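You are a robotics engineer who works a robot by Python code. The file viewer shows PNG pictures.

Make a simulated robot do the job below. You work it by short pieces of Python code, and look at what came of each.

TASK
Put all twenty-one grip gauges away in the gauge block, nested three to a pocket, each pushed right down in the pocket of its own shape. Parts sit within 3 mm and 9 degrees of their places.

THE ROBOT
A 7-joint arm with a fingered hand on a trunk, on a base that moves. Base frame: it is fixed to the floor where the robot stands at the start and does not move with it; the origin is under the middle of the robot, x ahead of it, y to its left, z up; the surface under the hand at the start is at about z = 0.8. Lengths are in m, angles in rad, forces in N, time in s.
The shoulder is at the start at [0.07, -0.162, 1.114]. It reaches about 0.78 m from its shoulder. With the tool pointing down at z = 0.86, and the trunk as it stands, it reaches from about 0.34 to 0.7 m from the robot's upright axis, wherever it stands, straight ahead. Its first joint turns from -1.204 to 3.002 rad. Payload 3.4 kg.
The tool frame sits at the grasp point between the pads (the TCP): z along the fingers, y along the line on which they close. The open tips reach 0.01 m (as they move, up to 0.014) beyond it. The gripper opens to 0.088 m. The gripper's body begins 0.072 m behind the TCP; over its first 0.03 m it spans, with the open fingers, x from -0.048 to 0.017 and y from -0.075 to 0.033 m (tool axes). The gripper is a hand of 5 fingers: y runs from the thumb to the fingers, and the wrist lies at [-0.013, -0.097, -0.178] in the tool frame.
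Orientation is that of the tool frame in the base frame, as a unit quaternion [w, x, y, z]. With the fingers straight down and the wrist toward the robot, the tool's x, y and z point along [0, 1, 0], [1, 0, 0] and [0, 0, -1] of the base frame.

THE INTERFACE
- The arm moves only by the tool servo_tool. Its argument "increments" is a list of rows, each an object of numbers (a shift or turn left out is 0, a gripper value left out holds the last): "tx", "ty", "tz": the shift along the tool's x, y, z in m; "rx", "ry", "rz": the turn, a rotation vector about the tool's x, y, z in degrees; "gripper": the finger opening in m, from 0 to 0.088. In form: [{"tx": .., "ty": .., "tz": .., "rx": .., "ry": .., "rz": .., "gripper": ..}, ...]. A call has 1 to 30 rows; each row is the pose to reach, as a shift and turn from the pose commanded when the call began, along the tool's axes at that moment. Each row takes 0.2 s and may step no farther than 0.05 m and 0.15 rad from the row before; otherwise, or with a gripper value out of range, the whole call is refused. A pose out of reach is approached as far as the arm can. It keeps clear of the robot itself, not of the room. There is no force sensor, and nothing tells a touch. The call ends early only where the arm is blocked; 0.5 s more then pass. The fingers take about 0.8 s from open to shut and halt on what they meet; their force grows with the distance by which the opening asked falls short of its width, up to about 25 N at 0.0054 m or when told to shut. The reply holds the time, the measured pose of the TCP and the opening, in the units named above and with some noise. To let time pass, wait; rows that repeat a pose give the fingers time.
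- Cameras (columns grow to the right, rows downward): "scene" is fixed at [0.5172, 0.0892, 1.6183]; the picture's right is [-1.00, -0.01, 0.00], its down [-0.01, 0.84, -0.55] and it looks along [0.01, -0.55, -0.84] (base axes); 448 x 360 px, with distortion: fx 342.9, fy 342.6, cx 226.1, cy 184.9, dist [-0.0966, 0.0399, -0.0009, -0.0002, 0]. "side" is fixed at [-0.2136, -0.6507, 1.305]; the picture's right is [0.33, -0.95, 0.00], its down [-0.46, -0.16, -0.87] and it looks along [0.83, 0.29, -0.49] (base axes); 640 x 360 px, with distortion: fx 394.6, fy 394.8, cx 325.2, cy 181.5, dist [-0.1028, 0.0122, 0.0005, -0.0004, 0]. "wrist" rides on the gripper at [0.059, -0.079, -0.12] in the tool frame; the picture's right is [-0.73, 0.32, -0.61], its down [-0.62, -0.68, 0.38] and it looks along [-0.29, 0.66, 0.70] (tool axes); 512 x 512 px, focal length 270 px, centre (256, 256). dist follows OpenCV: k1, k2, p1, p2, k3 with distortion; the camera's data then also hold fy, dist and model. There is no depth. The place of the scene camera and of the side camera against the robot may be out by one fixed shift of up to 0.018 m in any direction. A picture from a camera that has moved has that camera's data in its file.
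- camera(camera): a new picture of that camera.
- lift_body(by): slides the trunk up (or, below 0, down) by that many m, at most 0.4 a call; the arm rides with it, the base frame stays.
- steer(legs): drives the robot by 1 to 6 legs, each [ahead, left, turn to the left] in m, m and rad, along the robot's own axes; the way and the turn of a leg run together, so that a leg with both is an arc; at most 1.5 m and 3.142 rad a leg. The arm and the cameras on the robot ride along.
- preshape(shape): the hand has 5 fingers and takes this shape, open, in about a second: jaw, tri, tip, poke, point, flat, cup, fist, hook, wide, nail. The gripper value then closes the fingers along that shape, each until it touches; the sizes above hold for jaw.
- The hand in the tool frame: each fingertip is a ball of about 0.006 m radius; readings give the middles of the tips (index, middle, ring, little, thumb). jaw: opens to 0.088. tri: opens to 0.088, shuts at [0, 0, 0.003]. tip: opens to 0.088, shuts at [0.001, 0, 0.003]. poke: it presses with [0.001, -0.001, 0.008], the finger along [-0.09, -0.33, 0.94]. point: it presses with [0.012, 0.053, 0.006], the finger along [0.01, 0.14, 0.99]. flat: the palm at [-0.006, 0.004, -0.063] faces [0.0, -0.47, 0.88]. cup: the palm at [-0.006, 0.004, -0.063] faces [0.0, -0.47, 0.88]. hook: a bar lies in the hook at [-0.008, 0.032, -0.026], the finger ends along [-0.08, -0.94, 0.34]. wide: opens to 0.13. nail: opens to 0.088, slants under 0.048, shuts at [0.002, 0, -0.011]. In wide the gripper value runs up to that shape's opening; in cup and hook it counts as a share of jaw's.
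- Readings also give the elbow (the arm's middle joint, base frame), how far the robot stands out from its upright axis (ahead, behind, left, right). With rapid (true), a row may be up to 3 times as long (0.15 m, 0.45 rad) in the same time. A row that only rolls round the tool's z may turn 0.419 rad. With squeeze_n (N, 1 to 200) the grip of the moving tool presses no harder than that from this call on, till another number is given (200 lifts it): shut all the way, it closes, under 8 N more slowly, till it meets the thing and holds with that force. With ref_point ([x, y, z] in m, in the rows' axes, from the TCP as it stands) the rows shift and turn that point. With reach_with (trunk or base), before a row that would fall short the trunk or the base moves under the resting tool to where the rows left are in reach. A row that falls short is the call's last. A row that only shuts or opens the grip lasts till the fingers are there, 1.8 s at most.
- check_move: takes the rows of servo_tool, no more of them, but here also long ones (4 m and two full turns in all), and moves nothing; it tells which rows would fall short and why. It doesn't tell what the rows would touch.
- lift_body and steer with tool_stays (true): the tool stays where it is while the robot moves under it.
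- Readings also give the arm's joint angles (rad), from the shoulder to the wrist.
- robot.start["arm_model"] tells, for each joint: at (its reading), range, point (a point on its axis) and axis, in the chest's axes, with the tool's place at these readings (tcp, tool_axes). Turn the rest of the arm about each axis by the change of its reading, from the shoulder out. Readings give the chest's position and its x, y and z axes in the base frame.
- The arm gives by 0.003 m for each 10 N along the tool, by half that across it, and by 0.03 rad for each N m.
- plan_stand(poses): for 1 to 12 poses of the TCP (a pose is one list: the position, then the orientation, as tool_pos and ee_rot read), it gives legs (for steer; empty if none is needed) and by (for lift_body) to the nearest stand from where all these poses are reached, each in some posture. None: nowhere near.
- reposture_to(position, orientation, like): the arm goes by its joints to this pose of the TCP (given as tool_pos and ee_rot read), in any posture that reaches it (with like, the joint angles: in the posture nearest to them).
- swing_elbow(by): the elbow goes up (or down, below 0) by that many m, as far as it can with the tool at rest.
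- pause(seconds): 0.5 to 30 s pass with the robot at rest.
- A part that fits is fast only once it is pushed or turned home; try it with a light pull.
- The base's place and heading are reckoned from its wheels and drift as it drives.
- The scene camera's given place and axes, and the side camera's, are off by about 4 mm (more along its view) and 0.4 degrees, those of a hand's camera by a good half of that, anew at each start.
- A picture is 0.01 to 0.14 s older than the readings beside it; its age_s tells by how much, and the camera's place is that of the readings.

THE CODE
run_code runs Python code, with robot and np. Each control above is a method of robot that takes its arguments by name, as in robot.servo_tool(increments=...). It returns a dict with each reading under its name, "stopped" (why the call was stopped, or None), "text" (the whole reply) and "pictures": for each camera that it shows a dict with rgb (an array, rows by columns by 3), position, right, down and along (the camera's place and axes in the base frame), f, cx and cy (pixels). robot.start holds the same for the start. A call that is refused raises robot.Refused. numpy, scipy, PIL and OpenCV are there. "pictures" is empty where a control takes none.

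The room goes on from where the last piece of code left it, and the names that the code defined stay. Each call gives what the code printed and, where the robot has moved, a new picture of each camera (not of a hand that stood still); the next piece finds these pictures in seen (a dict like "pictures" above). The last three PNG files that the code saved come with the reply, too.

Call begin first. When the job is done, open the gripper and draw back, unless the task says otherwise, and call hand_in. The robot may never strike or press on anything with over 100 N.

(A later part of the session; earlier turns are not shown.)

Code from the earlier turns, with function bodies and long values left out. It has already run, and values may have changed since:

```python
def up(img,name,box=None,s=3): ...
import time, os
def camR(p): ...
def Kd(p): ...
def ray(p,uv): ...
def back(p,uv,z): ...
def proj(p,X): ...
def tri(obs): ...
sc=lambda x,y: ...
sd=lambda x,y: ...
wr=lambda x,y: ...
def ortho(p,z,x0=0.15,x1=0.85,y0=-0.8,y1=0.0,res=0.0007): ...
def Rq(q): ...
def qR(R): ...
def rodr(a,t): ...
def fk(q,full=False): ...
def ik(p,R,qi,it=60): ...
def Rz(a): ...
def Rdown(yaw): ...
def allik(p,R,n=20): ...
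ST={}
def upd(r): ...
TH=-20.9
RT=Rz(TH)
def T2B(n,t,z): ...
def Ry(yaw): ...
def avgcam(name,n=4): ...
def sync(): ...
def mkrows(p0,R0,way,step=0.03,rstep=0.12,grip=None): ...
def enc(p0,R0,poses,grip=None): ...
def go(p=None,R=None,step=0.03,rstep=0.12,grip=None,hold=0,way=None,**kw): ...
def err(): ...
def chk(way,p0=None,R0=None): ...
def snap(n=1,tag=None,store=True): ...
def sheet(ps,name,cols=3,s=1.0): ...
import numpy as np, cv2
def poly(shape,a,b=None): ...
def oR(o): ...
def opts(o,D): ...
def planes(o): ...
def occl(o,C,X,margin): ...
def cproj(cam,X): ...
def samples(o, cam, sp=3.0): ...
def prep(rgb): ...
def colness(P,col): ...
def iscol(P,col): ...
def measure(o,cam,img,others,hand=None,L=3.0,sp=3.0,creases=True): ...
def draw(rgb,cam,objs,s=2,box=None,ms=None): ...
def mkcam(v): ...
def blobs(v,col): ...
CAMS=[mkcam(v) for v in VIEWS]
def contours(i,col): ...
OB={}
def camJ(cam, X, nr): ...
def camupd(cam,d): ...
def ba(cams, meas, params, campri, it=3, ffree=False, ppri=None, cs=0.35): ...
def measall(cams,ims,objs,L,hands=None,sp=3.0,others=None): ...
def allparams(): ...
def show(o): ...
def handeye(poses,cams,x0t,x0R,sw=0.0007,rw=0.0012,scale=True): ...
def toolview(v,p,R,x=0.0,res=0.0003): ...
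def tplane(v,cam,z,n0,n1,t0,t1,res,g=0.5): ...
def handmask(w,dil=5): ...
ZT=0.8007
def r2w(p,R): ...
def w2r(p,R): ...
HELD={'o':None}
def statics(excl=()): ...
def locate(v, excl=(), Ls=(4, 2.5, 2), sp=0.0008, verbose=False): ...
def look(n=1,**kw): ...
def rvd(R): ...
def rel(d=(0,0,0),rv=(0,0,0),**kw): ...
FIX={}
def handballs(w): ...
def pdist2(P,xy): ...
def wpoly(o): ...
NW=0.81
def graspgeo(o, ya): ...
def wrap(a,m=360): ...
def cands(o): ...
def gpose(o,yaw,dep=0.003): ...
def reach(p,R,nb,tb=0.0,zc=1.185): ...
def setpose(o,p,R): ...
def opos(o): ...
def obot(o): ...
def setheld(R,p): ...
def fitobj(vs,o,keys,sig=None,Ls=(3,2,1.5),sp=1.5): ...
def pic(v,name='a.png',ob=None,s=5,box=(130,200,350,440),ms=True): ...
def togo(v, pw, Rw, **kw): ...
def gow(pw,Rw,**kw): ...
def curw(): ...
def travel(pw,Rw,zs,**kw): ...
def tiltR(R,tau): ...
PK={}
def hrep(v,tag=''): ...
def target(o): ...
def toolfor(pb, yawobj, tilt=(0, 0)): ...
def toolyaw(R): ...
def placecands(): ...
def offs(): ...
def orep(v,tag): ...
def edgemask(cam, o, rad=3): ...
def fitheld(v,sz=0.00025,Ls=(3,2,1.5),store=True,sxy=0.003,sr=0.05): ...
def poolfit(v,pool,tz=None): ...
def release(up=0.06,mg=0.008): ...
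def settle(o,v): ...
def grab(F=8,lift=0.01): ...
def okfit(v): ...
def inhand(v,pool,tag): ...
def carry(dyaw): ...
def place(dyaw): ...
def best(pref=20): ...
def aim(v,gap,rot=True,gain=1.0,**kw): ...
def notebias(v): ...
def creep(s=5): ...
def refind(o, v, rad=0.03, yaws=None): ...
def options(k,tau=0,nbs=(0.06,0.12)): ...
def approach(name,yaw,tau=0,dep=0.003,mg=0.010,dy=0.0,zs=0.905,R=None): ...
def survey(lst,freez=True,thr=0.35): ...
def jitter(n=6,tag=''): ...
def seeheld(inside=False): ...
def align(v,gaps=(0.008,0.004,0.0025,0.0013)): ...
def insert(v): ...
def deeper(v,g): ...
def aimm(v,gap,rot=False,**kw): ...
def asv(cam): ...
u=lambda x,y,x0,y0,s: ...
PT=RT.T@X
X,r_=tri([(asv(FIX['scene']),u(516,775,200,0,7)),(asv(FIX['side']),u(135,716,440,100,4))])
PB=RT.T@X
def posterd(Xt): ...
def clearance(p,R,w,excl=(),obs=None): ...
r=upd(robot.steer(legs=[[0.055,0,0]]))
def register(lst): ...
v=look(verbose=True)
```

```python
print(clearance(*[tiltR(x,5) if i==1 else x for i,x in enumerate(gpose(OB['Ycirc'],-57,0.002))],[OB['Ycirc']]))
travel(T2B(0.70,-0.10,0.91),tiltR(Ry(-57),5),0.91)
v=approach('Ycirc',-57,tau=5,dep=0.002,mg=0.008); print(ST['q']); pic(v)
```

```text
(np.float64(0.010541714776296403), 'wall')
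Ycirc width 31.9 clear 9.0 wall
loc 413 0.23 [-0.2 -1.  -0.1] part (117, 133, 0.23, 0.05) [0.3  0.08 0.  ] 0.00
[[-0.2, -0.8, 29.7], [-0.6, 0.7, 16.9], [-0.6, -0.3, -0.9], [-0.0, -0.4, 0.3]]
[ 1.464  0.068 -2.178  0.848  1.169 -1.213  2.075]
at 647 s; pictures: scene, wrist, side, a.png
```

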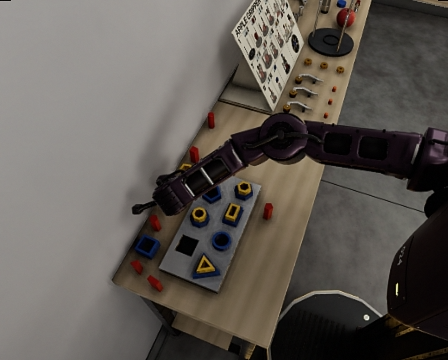

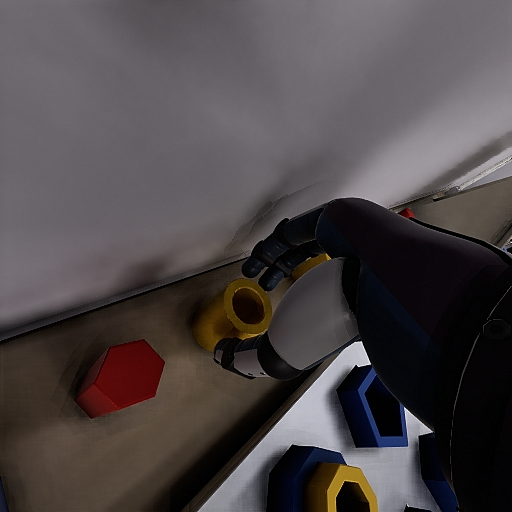

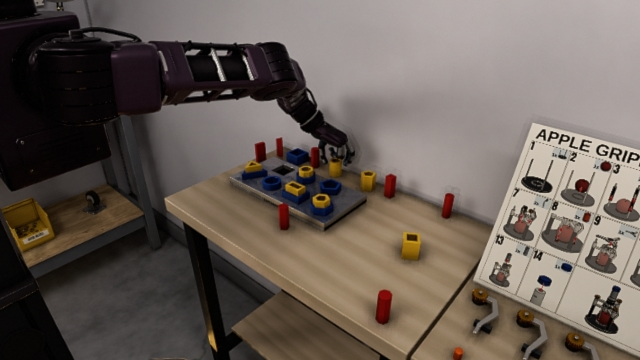

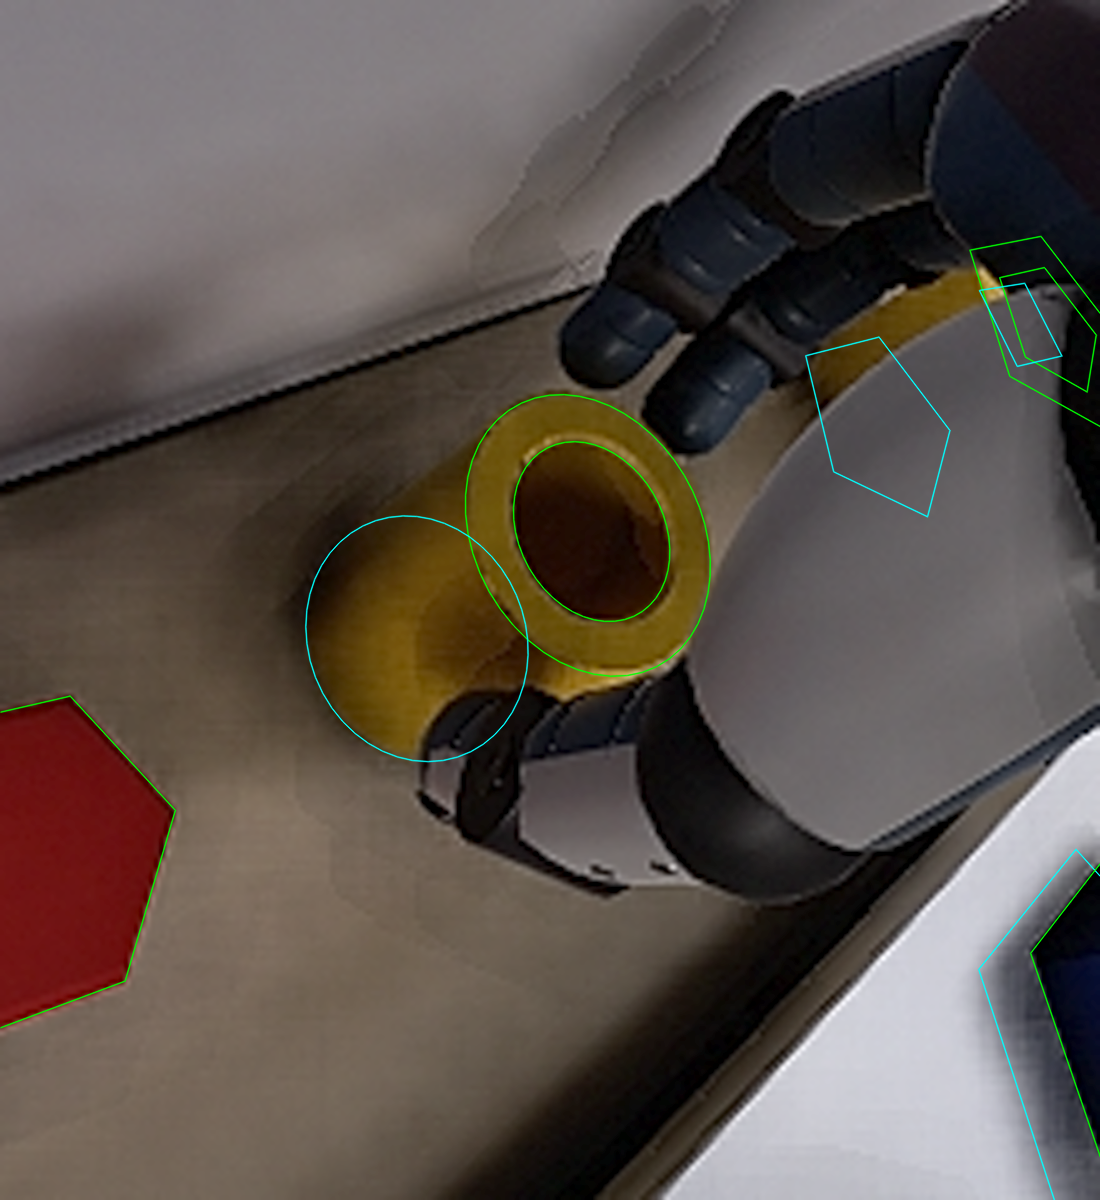

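```python
rel((0,0,-0.001)); v=grab(F=6,lift=0.006); rel(RT@np.array([-0.008,0,0.002])); v=creep(2); v=place(best(25)); print(ST['q'],ST['r']['elbow'])
```

```text
closed 0.028 [[0.0076, 0.0206, 0.0025], [-0.0083, 0.0198, 0.0032], [0.0005, -0.0197, 0.002]]
closed fit (68, 92, 0.21, 0.15) moved [ 0.38 -0.3  -0.01] [-0.9   0.69  0.  ] | t [ 0.63  0.66 -1.94] tilt [-0.9   0.69] bot z 0.8004 w 0.0277
lifted fit (85, 91, 0.24, 0.11) moved [-0.04  0.02 -0.04] [ 0.28 -1.19  0.01] | t [ 0.59  0.63 -1.9 ] tilt [-0.61 -0.51] bot z 0.8065 w 0.0275
wait fit (85, 92, 0.26, 0.08) moved [ 0.13  0.44 -0.04] [-0.67  0.19 -0.  ] | t [ 0.8   0.23 -1.86] tilt [-1.3 -0.4] bot z 0.8082 w 0.0270

high (70, 71, 0.08, 0.16) bot [-2.14 -0.72 39.66] [-0.16 -0.15 -0.02] [ 0.1 -0.3  0. ]
target (70, 71, 0.12, 0.03) [-0.2139  0.1763  0.    ]
mid (66, 67, 0.07, 0.12) bot [-2.53 -0.98 39.62] [ 0.33  0.91 -0.01] [-1.8  0.9  0. ]
low (68, 70, 0.08, 0.13) bot [-2.95 -1.28 39.55] [0.58 0.33 0.02] [-1.5  1.6  0. ]
pooled ((204, np.float64(0.35900716540744304), np.float64(0.15196078431372548)), array([-2.3238, -0.9266, 39.5692])) [ 0.99  0.44 -1.89]
[[1.1, -0.7, 8.2], [0.5, 0.3, 4.6], [0.2, -1.2, 2.4], [0.5, -0.2, 1.9]]
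aligned off [ 0.51 -0.16  1.91] yaw 0.00 tilt [0.06 0.29] fit (56, 57, 0.1, 0.21) inhand [-0.04 -0.02 -0.  ] [-0.   0.1  0. ] loc 989 0.16
in off [ 0.96 -0.88 -1.18] yaw 0.00 tilt [0.05 0.29] fit (54, 57, 0.11, 0.17) inhand [-0.   -0.02 -0.05] [ 0.2  0.1 -0. ] loc 991 0.15
in off [ 0.78 -0.   -4.49] yaw 0.00 tilt [0.06 0.29] fit (53, 55, 0.14, 0.13) inhand [-0.01  0.01 -0.02] [ 0.1  0.1 -0. ] loc 985 0.16
in off [  0.17  -1.13 -12.99] yaw 0.00 tilt [0.06 0.29] fit (47, 48, 0.15, 0.11) inhand [-0.12  0.05  0.01] [ 0.4 -0.  -0. ] loc 995 0.17
in off [  0.51  -0.34 -22.03] yaw 0.00 tilt [0.07 0.28] fit (45, 45, 0.19, 0.13) inhand [-0.16  0.06  0.02] [ 0.2  0.  -0. ] loc 971 0.17
in off [  1.41   0.08 -26.32] yaw 0.00 tilt [0.09 0.29] fit (43, 43, 0.1, 0.12) inhand [-0.07  0.53 -0.04] [-0.1 -0.1  0. ] loc 983 0.17
press off [  0.93   0.7  -28.34] yaw 0.00 tilt [0.09 0.26] fit (42, 44, 0.16, 0.0) inhand [-0.06  0.25  0.13] [-0.2 -0.1  0. ] loc 959 0.16
  floor at -27.48
seated Ycirc (87, 88, 0.09, 0.01) off [-0.42  0.45 14.82] bottom 0.8114 yaw 105.00
  at floor: off pocket [-0.28  0.49] (87, 88, 0.12, 0.02)
[ 1.826  0.658 -2.168  2.166  0.712 -0.888  1.628] [0.2947, -0.4675, 1.208]
at 679 s; pictures: scene, wrist, side, a.png
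```

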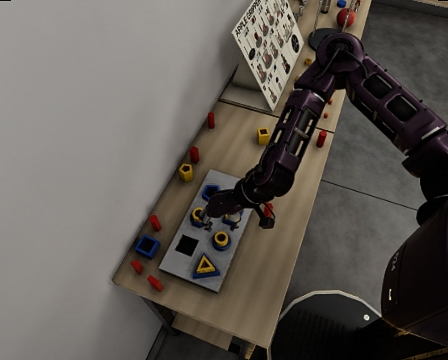

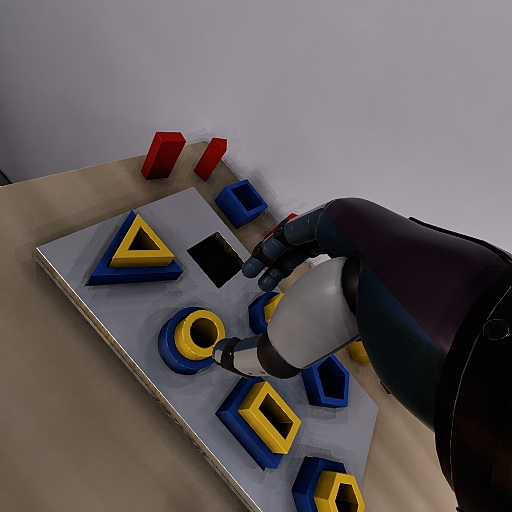

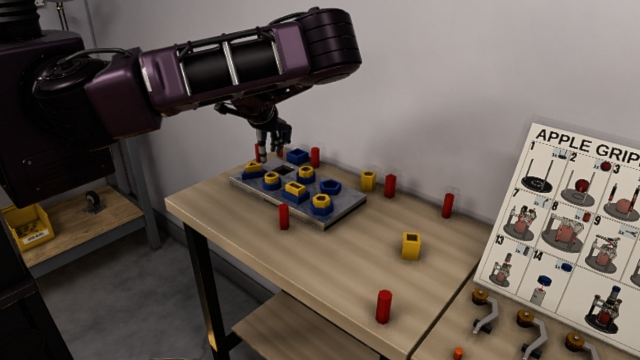

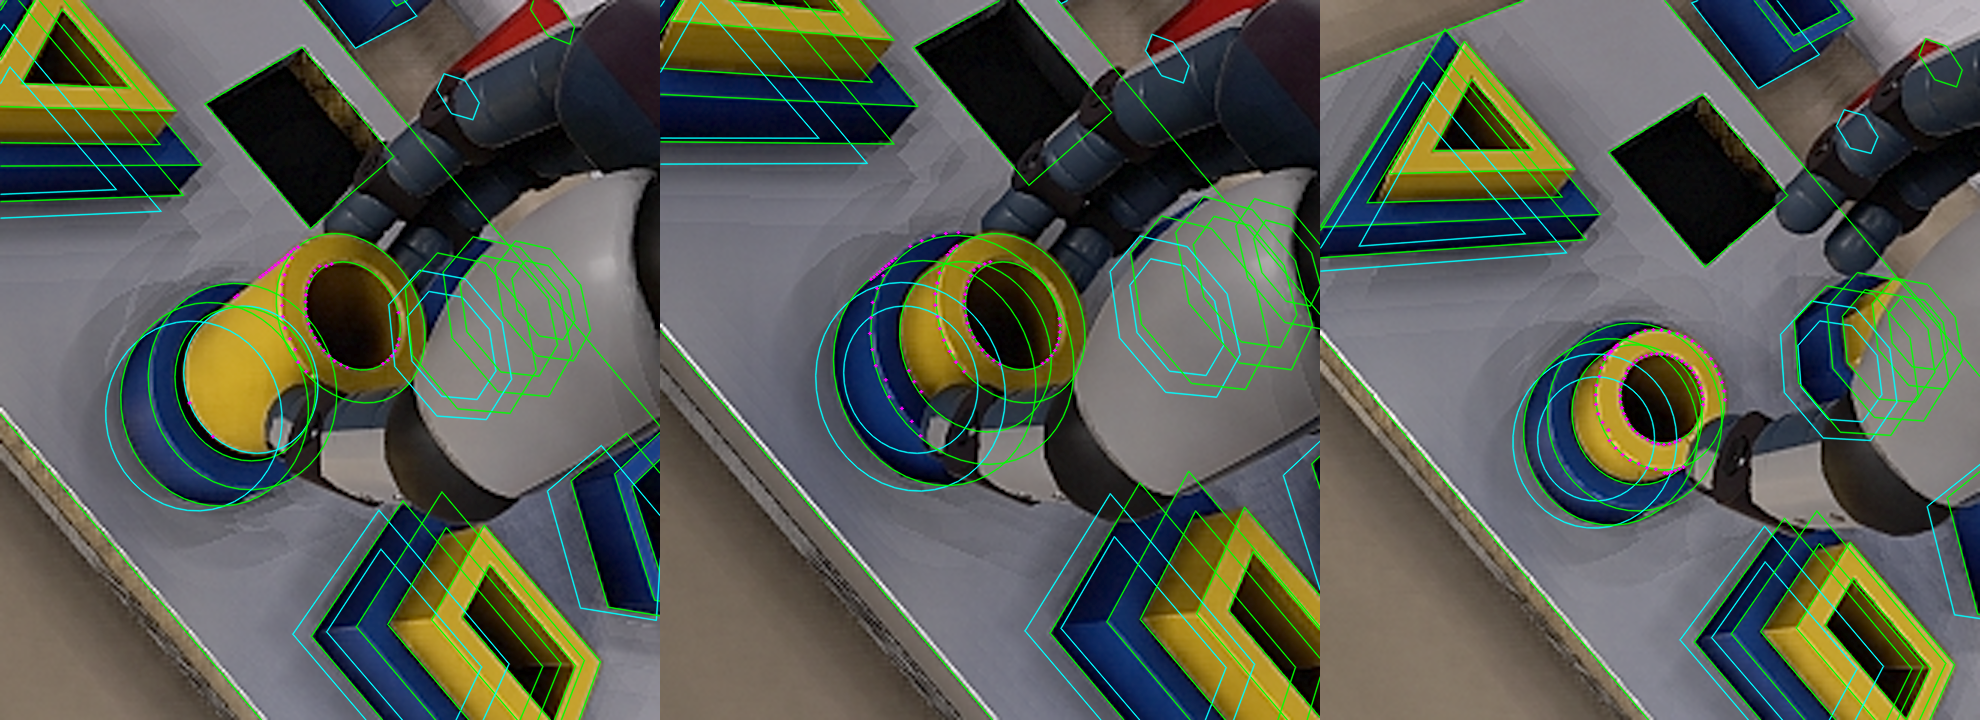

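```python
def inhand(v,tag):
    HELD['t'][2]=0.5*(HELD['t'][2]+HELD['tz'])
    fitheld(v,Ls=(4,2.5,1.5),sz=0.00015); print(tag,v['hst'],'bot',(v['hb']*1e3).round(2),v['hd'].round(2),v['hr'].round(1))
    if not okfit(v): pic(v); raise RuntimeError('bad in-hand fit')
def carry(dyaw):
    o=HELD['o'];T=target(o)
    ztop=max(b['z'] for b in statics()); zs=ztop+o['h']+0.016
    p,R=toolfor([T['x'],T['y'],T['z']+0.022],T['yaw']+np.radians(dyaw))
    travel(np.array([p[0],p[1],max(zs,p[2]+0.02)]),R,zs); v=look(); inhand(v,'high')
    if T['col']!='P':
        p0=opos(T); st,_=fitobj(v,T,['x','y','yaw'],dict(x=.001,y=.001,yaw=.03)); print('target',st,((opos(T)-p0)*1e3).round(2))
    p,R=toolfor([T['x'],T['y'],T['z']+0.016],T['yaw']+np.radians(dyaw))
    togo(v,p,R,step=0.015); v=look(); inhand(v,'mid')
    return v
travel(T2B(0.70,-0.2,0.91),tiltR(Ry(-43),4),0.91)
v=approach('Ypent',-43.4,tau=4,dep=0.003,mg=0.008); a=pic(v,None,s=3); v=grab(F=6,lift=0.006); rel(RT@np.array([-0.008,0,0.002])); v=creep(3); sheet([a,pic(v,None,s=3)],'b.png',2); v=place(best(25)); print(ST['q'],ST['r']['elbow'])
```

```text
Ypent width 32.1 clear 6.0 wall
loc 178 0.11 [-0.6 -0.1  0. ] part (228, 232, 0.21, 0.0) [-0.05 -0.05  0.  ] -0.61
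[[-4.6, 0.7, 33.2], [1.5, -0.7, 17.7], [-0.3, -0.5, -0.5], [0.3, 0.4, 0.7]]
closed 0.0282 [[0.0076, 0.0198, 0.0031], [-0.0085, 0.0196, 0.0036], [-0.0003, -0.0208, 0.0023]]
closed fit (186, 195, 0.16, 0.01) moved [ 0.66 -0.23  0.02] [ 0.41 -0.03 -0.78] | t [-0.57  1.13 -1.68] tilt [ 0.41 -0.04] bot z 0.8004 w 0.0280
lifted fit (195, 198, 0.13, 0.0) moved [-0.02  0.02  0.12] [ 0.27 -0.38  0.33] | t [-0.57  1.1  -1.8 ] tilt [ 0.7  -0.45] bot z 0.8050 w 0.0281
wait fit (190, 190, 0.18, 0.0) moved [-0.32  0.48 -0.02] [-0.99 -0.37  0.02] | t [-0.66  0.54 -1.81] tilt [-0.25 -0.86] bot z 0.8080 w 0.0269
[(-35.8, 0, 32, 'Brect'), (36.2, 72, 29, 'Boct')]
high (166, 166, 0.13, 0.07) bot [-2.3  -1.05 39.8 ] [-0.02  0.11  0.01] [ 0.  -0.   1.1]
target (153, 154, 0.13, 0.0) [-0.28  0.15  0.  ]
mid (168, 168, 0.12, 0.06) bot [-2.29 -1.03 39.82] [0.03 0.01 0.01] [-0.   0.   0.1]
[[0.1, -0.7, 8.2], [0.7, 0.3, 3.8], [0.2, -0.1, 3.0], [-0.4, -0.8, 1.1], [0.0, -1.0, 1.5], [-0.5, -0.5, 1.7], [-0.1, -0.3, 2.3]]
aligned off [-0.11 -0.26  2.26] yaw -0.31 tilt [-0.29  0.2 ] fit (123, 123, 0.21, 0.05) inhand [-0.36  0.33 -0.01] [-0.9 -0.3  0.3] loc 1242 0.17
in off [-0.17  0.09 -1.12] yaw -0.31 tilt [-0.28  0.21] fit (116, 116, 0.09, 0.15) inhand [-0.1   0.05  0.08] [-0.4  0.  -0.1] loc 1236 0.19
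in off [-0.49  0.88 -4.01] yaw -0.29 tilt [-0.3   0.19] fit (112, 112, 0.15, 0.09) inhand [-0.08  0.08  0.03] [-1.1 -0.2  0.2] loc 1251 0.18
in off [  1.19  -0.06 -13.59] yaw -0.28 tilt [-0.29  0.2 ] fit (105, 105, 0.15, 0.16) inhand [-0.01  0.11  0.15] [-0.1  0.1 -0.8] loc 1274 0.19
in off [  0.82  -0.85 -22.76] yaw -0.25 tilt [-0.29  0.21] fit (93, 93, 0.11, 0.22) inhand [-0.04  0.15  0.2 ] [-0.  -0.  -0.8] loc 1235 0.20
in off [  0.57  -0.23 -25.67] yaw -0.21 tilt [-0.29  0.21] fit (89, 89, 0.13, 0.25) inhand [-0.04  0.15  0.18] [-0.  -0.  -0.8] loc 1226 0.20
press off [  0.34   0.27 -28.07] yaw -0.18 tilt [-0.3   0.18] fit (83, 83, 0.11, 0.24) inhand [0.02 0.08 0.17] [-0.1 -0.1 -0.8] loc 1240 0.20
  floor at -27.48
seated Ypent (143, 143, 0.08, 0.0) off [-0.63  0.46 14.28] bottom 0.8108 yaw -0.68
  at floor: off pocket [-0.61  0.6 ] (143, 143, 0.08, 0.0)
[ 1.784  0.892 -2.154  1.716  1.511 -0.468  0.288] [0.231, -0.5044, 1.193]
at 723 s; pictures: scene, wrist, side, b.png, a.png
```

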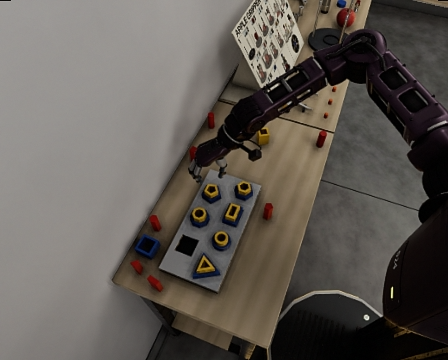

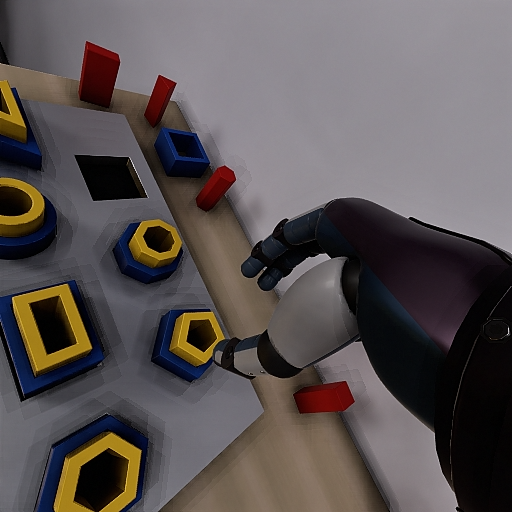

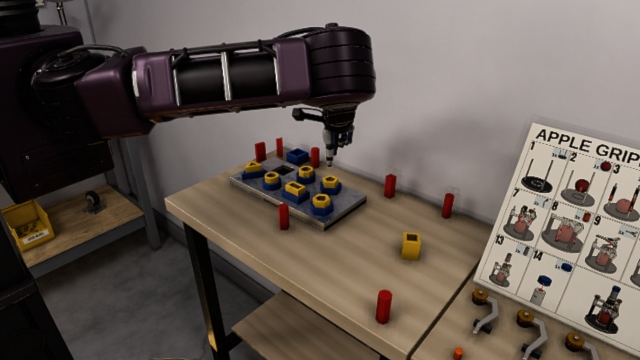

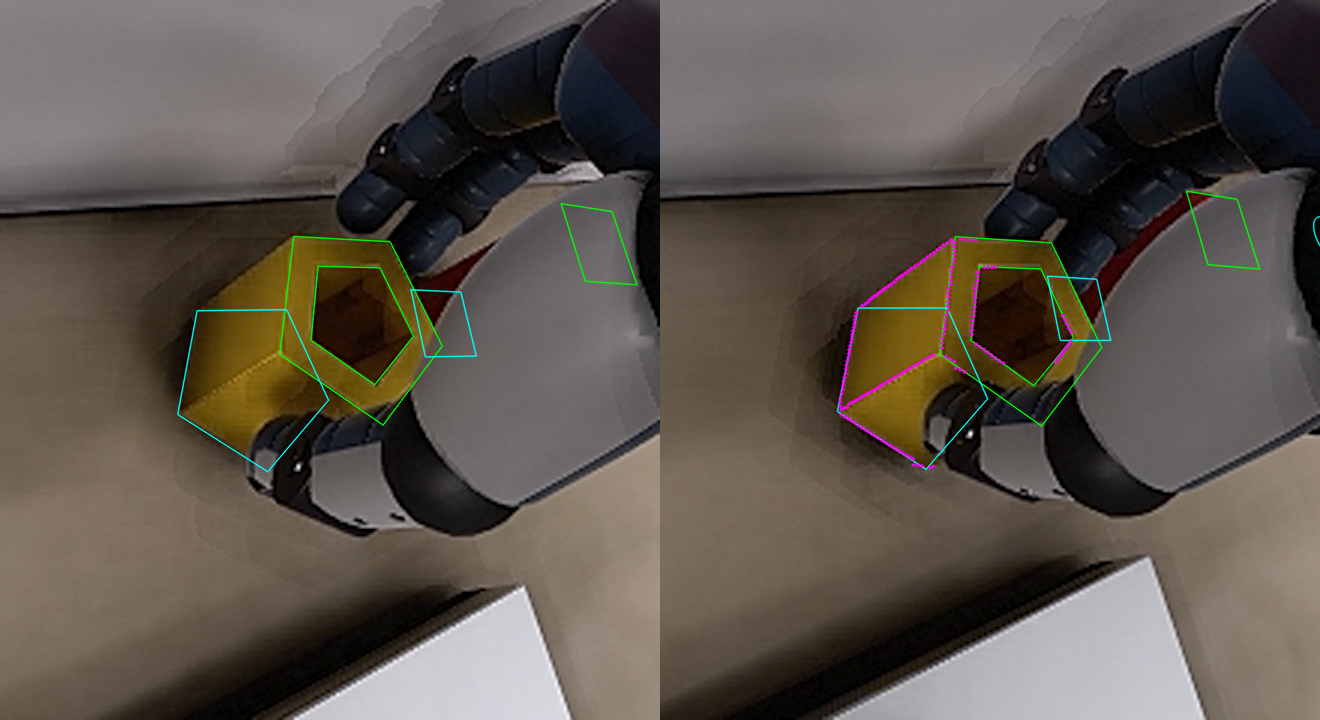

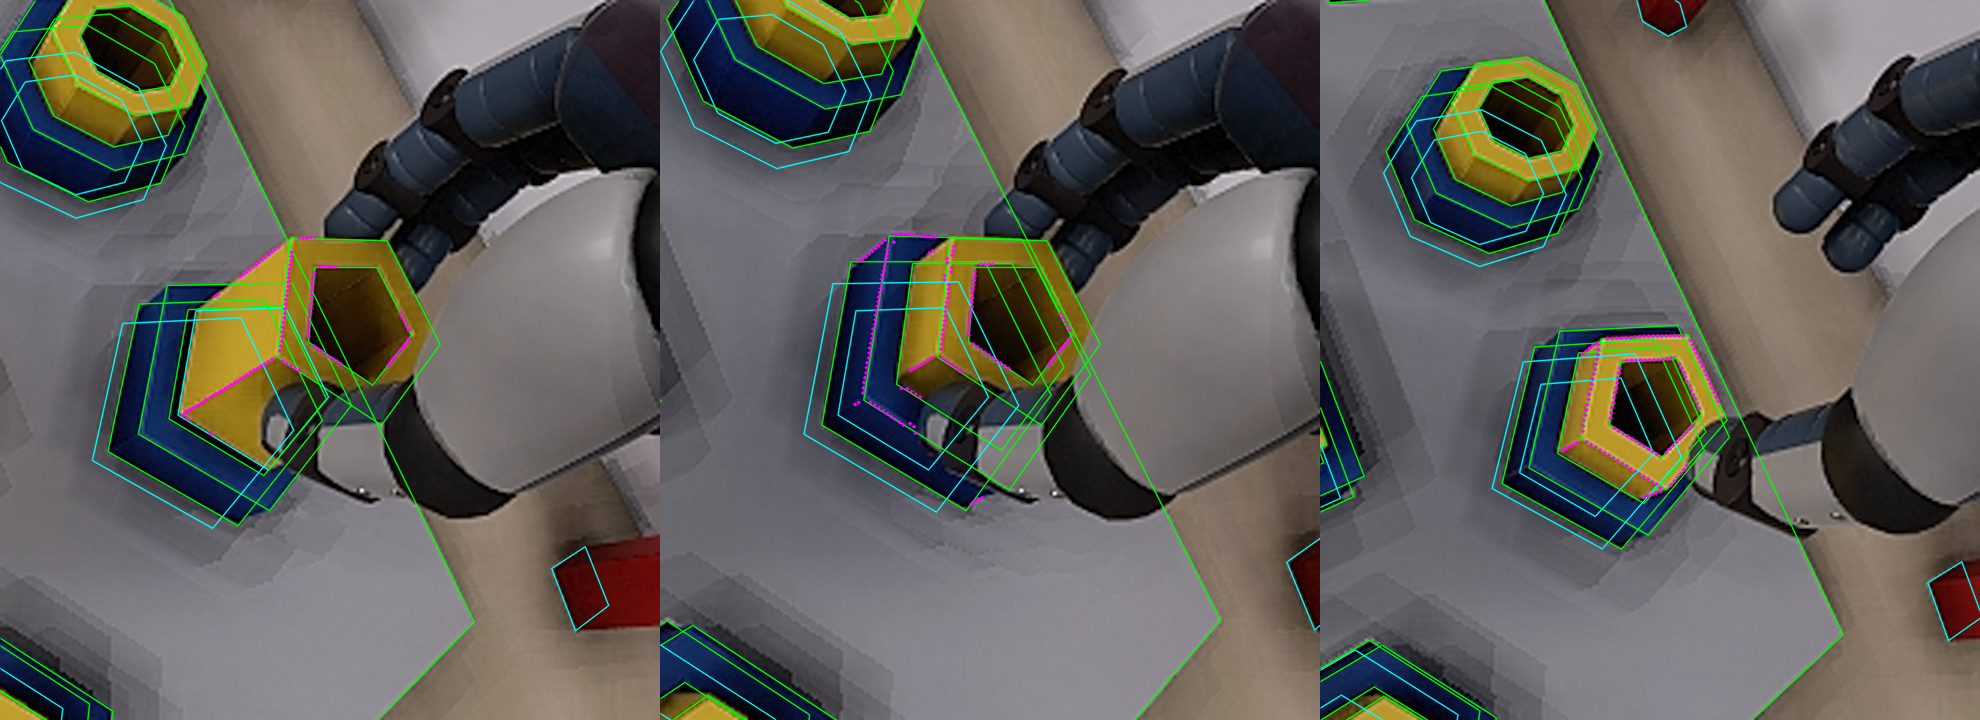

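```python
o=OB['Bsq']; p,R,w=gpose(o,-3.4,0.007); R=tiltR(R,11); p=p-R[:,1]*0.0015
print([(clearance(p,R,w+0.007,obs=[b])) for b in (OB['Rhex'],OB['Rtri'],OB['K'])]); NW=1; print(clearance(p,R,w+0.007,[o])); NW=0.81
travel(T2B(0.70,0.02,0.91),R,0.91)
v=approach('Bsq',-3.4,tau=11,dep=0.007,mg=0.007,dy=-0.0015); pic(v); print(ST['q'])
```

```text
[(np.float64(0.0026234426877621625), 'wall'), (np.float64(0.0026234426877621625), 'wall'), (np.float64(0.0026234426877621625), 'wall')]
(np.float64(0.006438919650553103), 'Rhex')
Bsq width 45.0 clear 2.6 wall
loc 198 0.17 [-1.  -1.5  0.3] part (352, 355, 0.16, 0.0) [-0.06  0.02  0.  ] 0.03
[[-8.4, 3.3, 33.4], [0.2, 0.3, 22.6], [1.2, -0.6, -0.2], [0.7, -0.4, -0.7]]
[ 1.354  0.138 -1.887  1.175  0.557 -0.988  1.621]
at 732 s; pictures: scene, wrist, side, a.png
```

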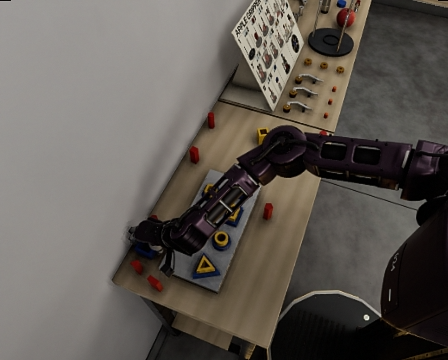

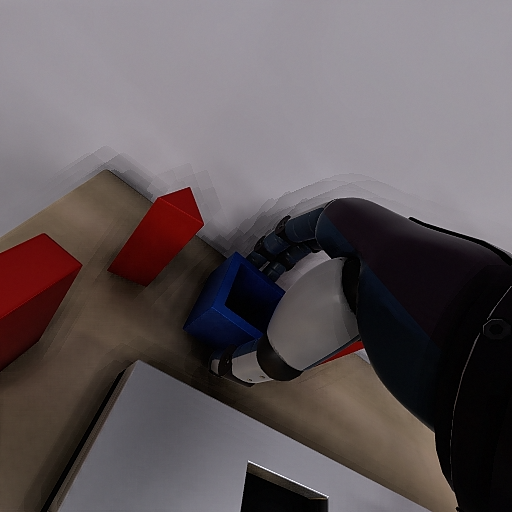

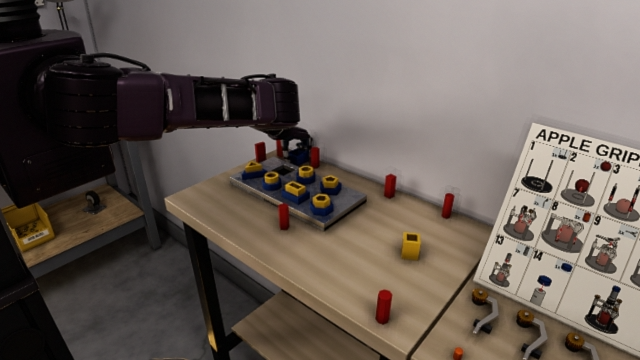

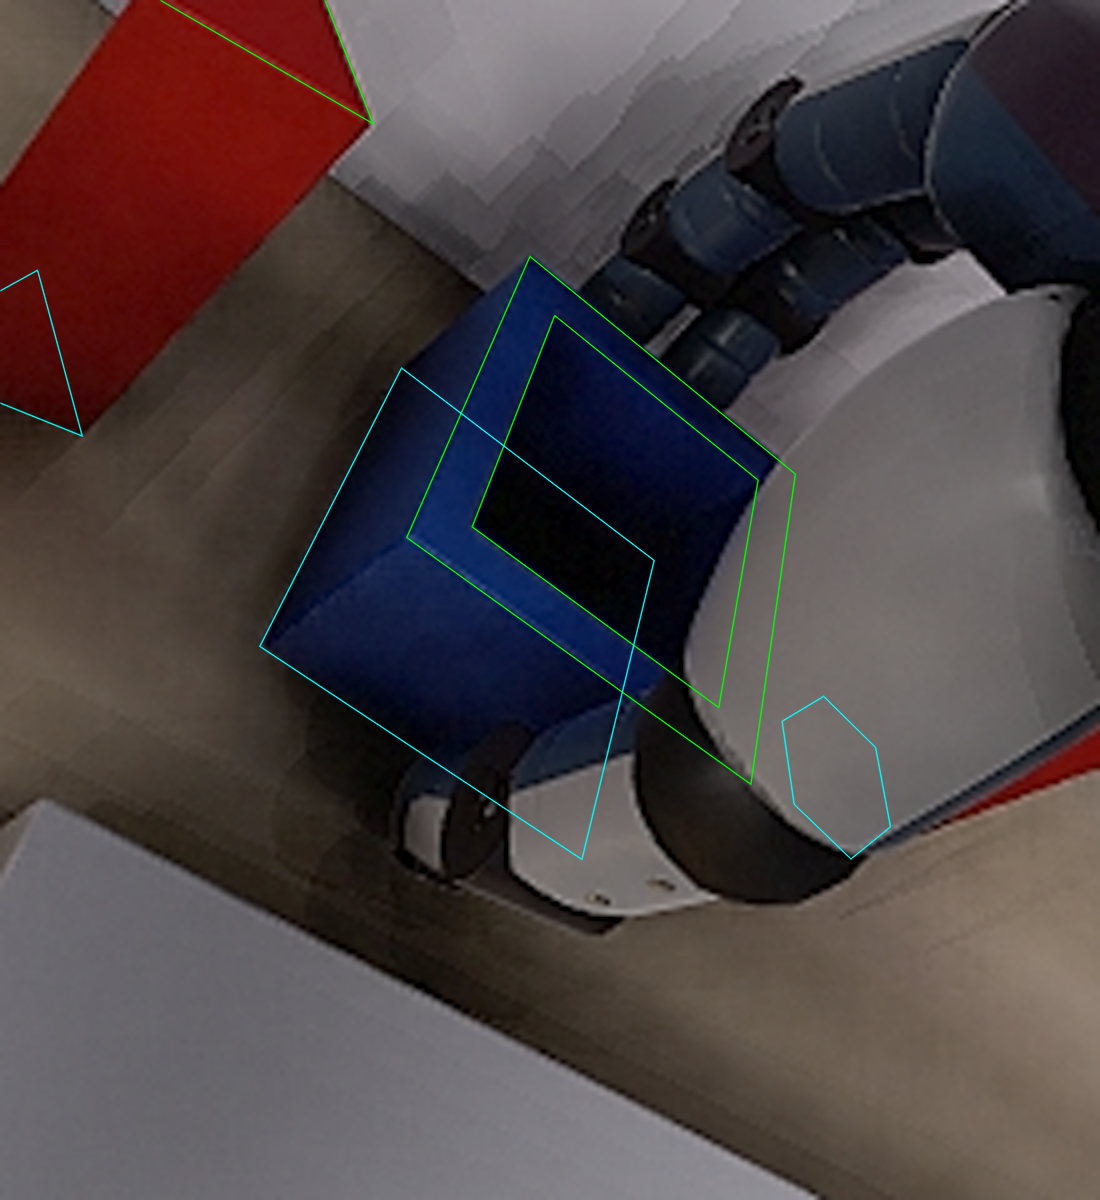

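```python
v=grab(F=6,lift=0.005); rel(RT@np.array([-0.005,0,0.001])); v=creep(3); a=pic(v,None,s=3)
def setdown(n,t,yawobj,mg=0.008):
    o=HELD['o']; X=T2B(n,t,ZT); zs=max(b['z'] for b in statics())+o['h']+0.02
    p,R=toolfor(X+[0,0,0.015],np.radians(yawobj+TH)); travel(p,R,zs); v=look(); inhand(v,'over')
    for g in (0.004,0.0012,-0.0007):
        p,R=toolfor(X+[0,0,g],np.radians(yawobj+TH)); togo(v,p,R,step=0.003); v=look(); fitheld(v,sz=0.0001); hrep(v,'down')
    go(grip=PK['w']+mg,hold=1); HELD['o']=None; o['held']=False; o.update(rx=0,ry=0,z=ZT+o['h'])
    rel((0,0,0.025),step=0.007); rel((0,0,0.035)); v=look(excl=[o]); st,v['hms']=fitobj(v,o,['x','y','yaw'],None,Ls=(4,3,2)); print(st,show(o),RT.T@opos(o)); return v
yo=np.degrees(OB['Bsq']['yaw'])-TH; print(yo)
v=setdown(0.60,-0.32,yo+3); sheet([a,pic(v,None,s=3)],'a.png',2)
```

```text
closed 0.0415 [[0.0073, 0.0249, 0.0034], [-0.0073, 0.0251, 0.0033], [0.0004, -0.0279, 0.0028]]
closed fit (189, 298, 0.06, 0.01) moved [-1.72  0.46  0.  ] [-0.61 -0.98 -0.05] | t [ 0.01  0.38 -8.12] tilt [-0.61 -0.98] bot z 0.8006 w 0.0412
lifted fit (218, 295, 0.08, 0.07) moved [ 0.11  0.15 -0.  ] [-1.01  0.39  0.05] | t [ 0.2   0.42 -8.11] tilt [-1.64 -0.6 ] bot z 0.8049 w 0.0412
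wait fit (227, 295, 0.06, 0.05) moved [0.   0.01 0.01] [ 0.02  0.01 -0.02] | t [ 0.2   0.42 -8.12] tilt [-1.58 -0.58] bot z 0.8067 w 0.0412
86.52858020095613
over (223, 295, 0.06, 0.03) bot [-0.99 -4.17 18.95] [-0.01 -0.12  0.  ] [-0.3 -0.1  0. ]
down fit (232, 293, 0.05, 0.0) moved [-0.2 -0.4  0. ] [ 2.67 -0.88  0.84] | t [-0.35  0.41 -8.15] tilt [ 2.88 -0.82] bot z 0.8026 w 0.0407
down fit (224, 294, 0.06, 0.01) moved [0.24 0.44 0.  ] [ 0.49 -0.21 -1.36] | t [ 0.15  0.46 -8.15] tilt [ 0.21 -0.36] bot z 0.8016 w 0.0407
down fit (228, 290, 0.06, 0.01) moved [-0.48 -0.5   0.02] [-1.16 -0.06  0.57] | t [-0.5   0.2  -8.21] tilt [-0.88  0.06] bot z 0.8008 w 0.0413
(356, 360, 0.1, 0.0) Bsq    0.4464 -0.5133 0.8282 yaw    0.2 a 22.48 ai 16.74 h 27.48 [ 0.6001 -0.3203  0.8282]
at 753 s; pictures: scene, wrist, side, a.png
```

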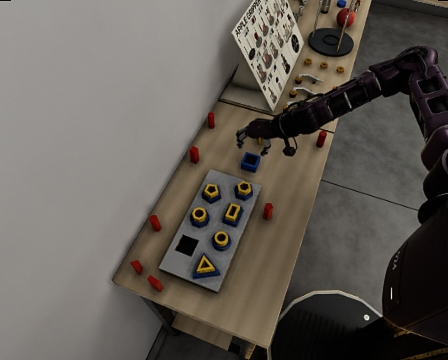

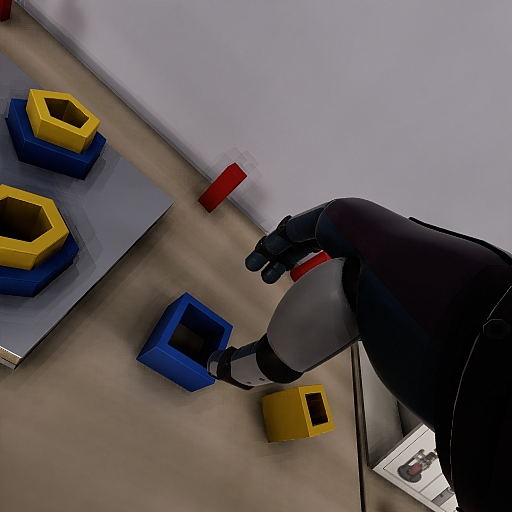

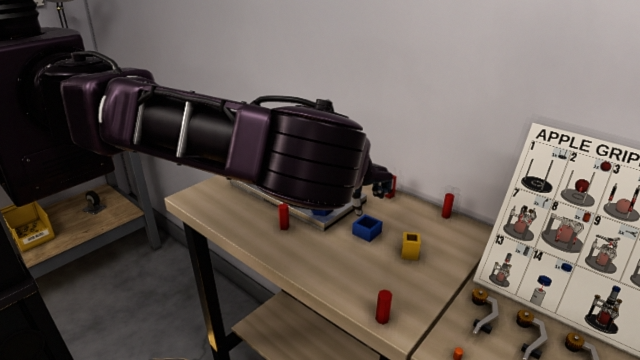

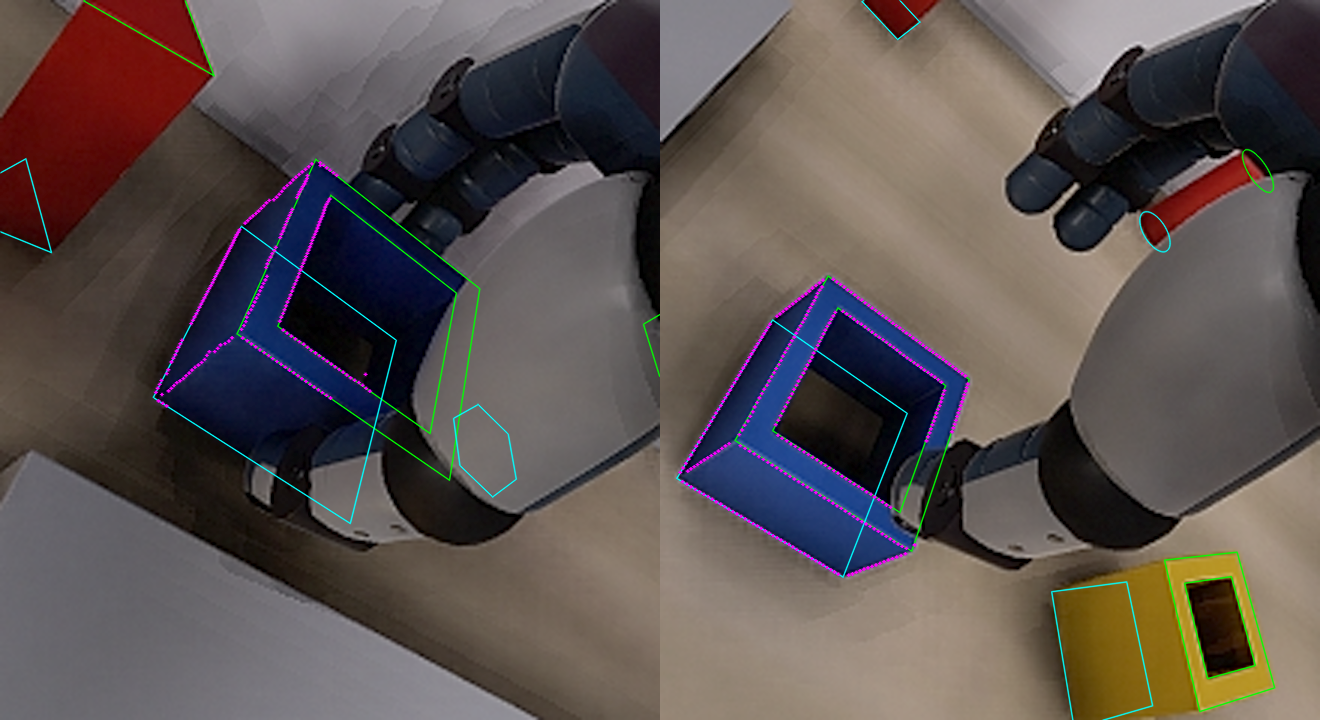

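```python
v=approach('Bsq',0.2,dep=0.003); v=grab(F=6,lift=0.008); v=place(best(0)); print(ST['q'],ST['r']['elbow'])
if HELD['o'] is None:
    os.replace('a.png','b.png')
    v=approach('Ysq',29.7,dep=0.002); v=grab(F=6,lift=0.008); v=place(best(0)); print(ST['q'],ST['r']['elbow'])
```

```text
Bsq width 45.0 clear 47.2 Ysq
loc 446 0.20 [-0.9 -0.4  0.6] part (344, 348, 0.14, 0.0) [ 0.02 -0.04  0.  ] 0.03
[[0.5, 1.3, 30.0], [-0.6, -1.7, 19.7], [1.0, 0.4, -1.3], [-0.1, -0.5, 1.2], [0.1, -0.4, -0.3]]
closed 0.041 [[0.0065, 0.0259, 0.0035], [-0.0074, 0.0266, 0.0032], [-0.0004, -0.0279, 0.0027]]
closed fit (241, 294, 0.07, 0.0) moved [-0.94  0.44  0.  ] [-0.07 -0.18  0.13] | t [ 0.44 -1.19 -3.35] tilt [-0.07 -0.18] bot z 0.8007 w 0.0407
lifted fit (249, 296, 0.08, 0.0) moved [0.07 0.25 0.01] [-0.82  0.31 -0.52] | t [ 0.7  -1.21 -3.36] tilt [-0.9   0.12] bot z 0.8084 w 0.0407
[(-89.9, 0, 3, 'Boct'), (0.1, 90, 13, 'Btri'), (90.1, 180, 18, 'Boct')]
high (256, 283, 0.09, 0.07) bot [-0.11 -1.05 24.07] [ 0.03 -0.33  0.05] [-0.1  0.3  0.6]
mid (228, 287, 0.06, 0.06) bot [ 0.11 -0.91 24.1 ] [0.2  0.17 0.  ] [-0.  -0.  -0.4]
[[-0.0, -0.7, 8.5], [-0.3, -0.2, 3.8], [0.2, -0.5, 2.1], [-0.5, 0.3, 1.4], [0.6, -0.3, 2.4], [0.1, -0.5, 1.7]]
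aligned off [ 0.06 -0.52  1.65] yaw -0.14 tilt [-0.06  0.07] fit (165, 228, 0.09, 0.0) inhand [ 0.03 -0.03 -0.  ] [-0.2 -0.1  0. ] loc 845 0.24
in off [-0.01 -0.74 -1.14] yaw -0.14 tilt [-0.06  0.06] fit (144, 165, 0.1, 0.0) inhand [ 0.   -0.02 -0.01] [ 0.1 -0.  -0. ] loc 813 0.25
in off [ 0.01 -0.34 -4.89] yaw -0.13 tilt [-0.07  0.05] fit (147, 157, 0.09, 0.0) inhand [ 0.02 -0.   -0.04] [ 0.  0. -0.] loc 806 0.24
in off [-0.04  0.08 -8.89] yaw -0.11 tilt [-0.07  0.06] fit (127, 145, 0.08, 0.02) inhand [ 0.03 -0.04 -0.09] [0.2 0.3 0. ] loc 812 0.26
press off [  0.02  -0.25 -11.74] yaw -0.12 tilt [-0.08  0.01] fit (132, 148, 0.07, 0.01) inhand [-0.01  0.01  0.  ] [-0.  -0.3 -0.1] loc 813 0.26
  floor at -11.18
seated Bsq (239, 246, 0.09, 0.0) off [-0.98  0.01 17.16] bottom 0.8116 yaw 0.09
  at floor: off pocket [-0.71 -0.35] (239, 246, 0.09, 0.0)
[ 1.457  0.426 -1.763  1.724  0.771 -1.236  1.524] [0.3522, -0.4155, 1.1359]
Ysq width 32.0 clear 96.3 poster
loc 318 0.16 [-2.  -0.8  0.7] part (266, 266, 0.12, 0.0) [-0.19  0.17  0.  ] -0.13
[[1.1, 0.3, 30.6], [-1.1, -0.1, 15.5], [2.2, -1.1, 0.3], [1.2, 0.8, 0.4], [-0.4, -0.4, -0.3]]
closed 0.0284 [[0.007, 0.0187, 0.0028], [-0.0071, 0.0193, 0.0026], [0.001, -0.0207, 0.0025]]
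closed fit (225, 225, 0.1, 0.14) moved [-0.91  0.16 -0.01] [ 0.15  0.2  -0.6 ] | t [ 0.5  -0.45 -2.53] tilt [0.15 0.2 ] bot z 0.8004 w 0.0284
lifted fit (228, 228, 0.11, 0.1) moved [ 0.03 -0.06 -0.05] [0.49 0.33 0.05] | t [ 0.44 -0.43 -2.48] tilt [0.58 0.57] bot z 0.8090 w 0.0284
[(-89.9, 180, 15, 'Yoct'), (0.1, 270, 21, 'Btri'), (90.1, 0, 26, 'Boct')]
high (195, 195, 0.09, 0.04) bot [ 0.13 -1.04 39.11] [-0.86  0.28 -0.02] [-1.6 -0.8 -0.1]
target (178, 181, 0.07, 0.0) [-0.07  0.03  0.  ]
mid (193, 193, 0.09, 0.03) bot [ 0.36 -1.09 39.11] [ 0.14 -0.29 -0.01] [0.7 0.1 0.8]
[[0.4, 0.7, 8.0], [0.8, 0.2, 3.2], [-0.0, -1.4, 2.5], [0.1, 0.5, 1.0]]
aligned off [0.07 0.53 0.98] yaw 0.03 tilt [-0.24  0.12] fit (135, 135, 0.18, 0.07) inhand [ 0.2   0.14 -0.01] [ 0.1  0.  -1.5] loc 878 0.21
in off [ 0.02 -0.11 -1.47] yaw 0.02 tilt [-0.24  0.11] fit (132, 132, 0.23, 0.11) inhand [-0.11 -0.6   0.11] [ 0.9 -0.2  1.6] loc 862 0.21
in off [ 0.11 -0.64 -4.03] yaw 0.01 tilt [-0.24  0.12] fit (124, 124, 0.22, 0.07) inhand [-0.29 -0.28  0.03] [ 0.9 -0.6  1. ] loc 888 0.21
in off [ -0.18  -0.59 -13.18] yaw -0.01 tilt [-0.26  0.1 ] fit (116, 116, 0.23, 0.03) inhand [ 0.01  0.04 -0.02] [ 0.4 -0.4  0. ] loc 905 0.23
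in off [ -0.03  -1.13 -22.88] yaw -0.04 tilt [-0.26  0.07] fit (101, 101, 0.22, 0.02) inhand [ 0.06 -0.06 -0.01] [ 0.4 -0.1  0.6] loc 900 0.24
in off [ -0.03  -1.44 -25.46] yaw -0.01 tilt [-0.26  0.07] fit (97, 97, 0.22, 0.09) inhand [ 0.08 -0.13 -0.05] [ 0.7 -0.3  0.6] loc 929 0.25
press off [ -0.09  -0.47 -28.28] yaw 0.01 tilt [-0.29  0.02] fit (97, 97, 0.18, 0.0) inhand [-0.05 -0.23  0.2 ] [-0.1  0.   1.1] loc 915 0.24
  floor at -27.48
seated Ysq (182, 183, 0.07, 0.0) off [ 0.24 -0.55 13.3 ] bottom 0.8099 yaw 1.27
  at floor: off pocket [-0.35 -0.65] (181, 183, 0.07, 0.0)
[ 1.531  0.417 -1.834  1.738  0.812 -1.216  1.532] [0.3529, -0.4142, 1.1592]
at 824 s; pictures: scene, wrist, side, b.png, a.png
```

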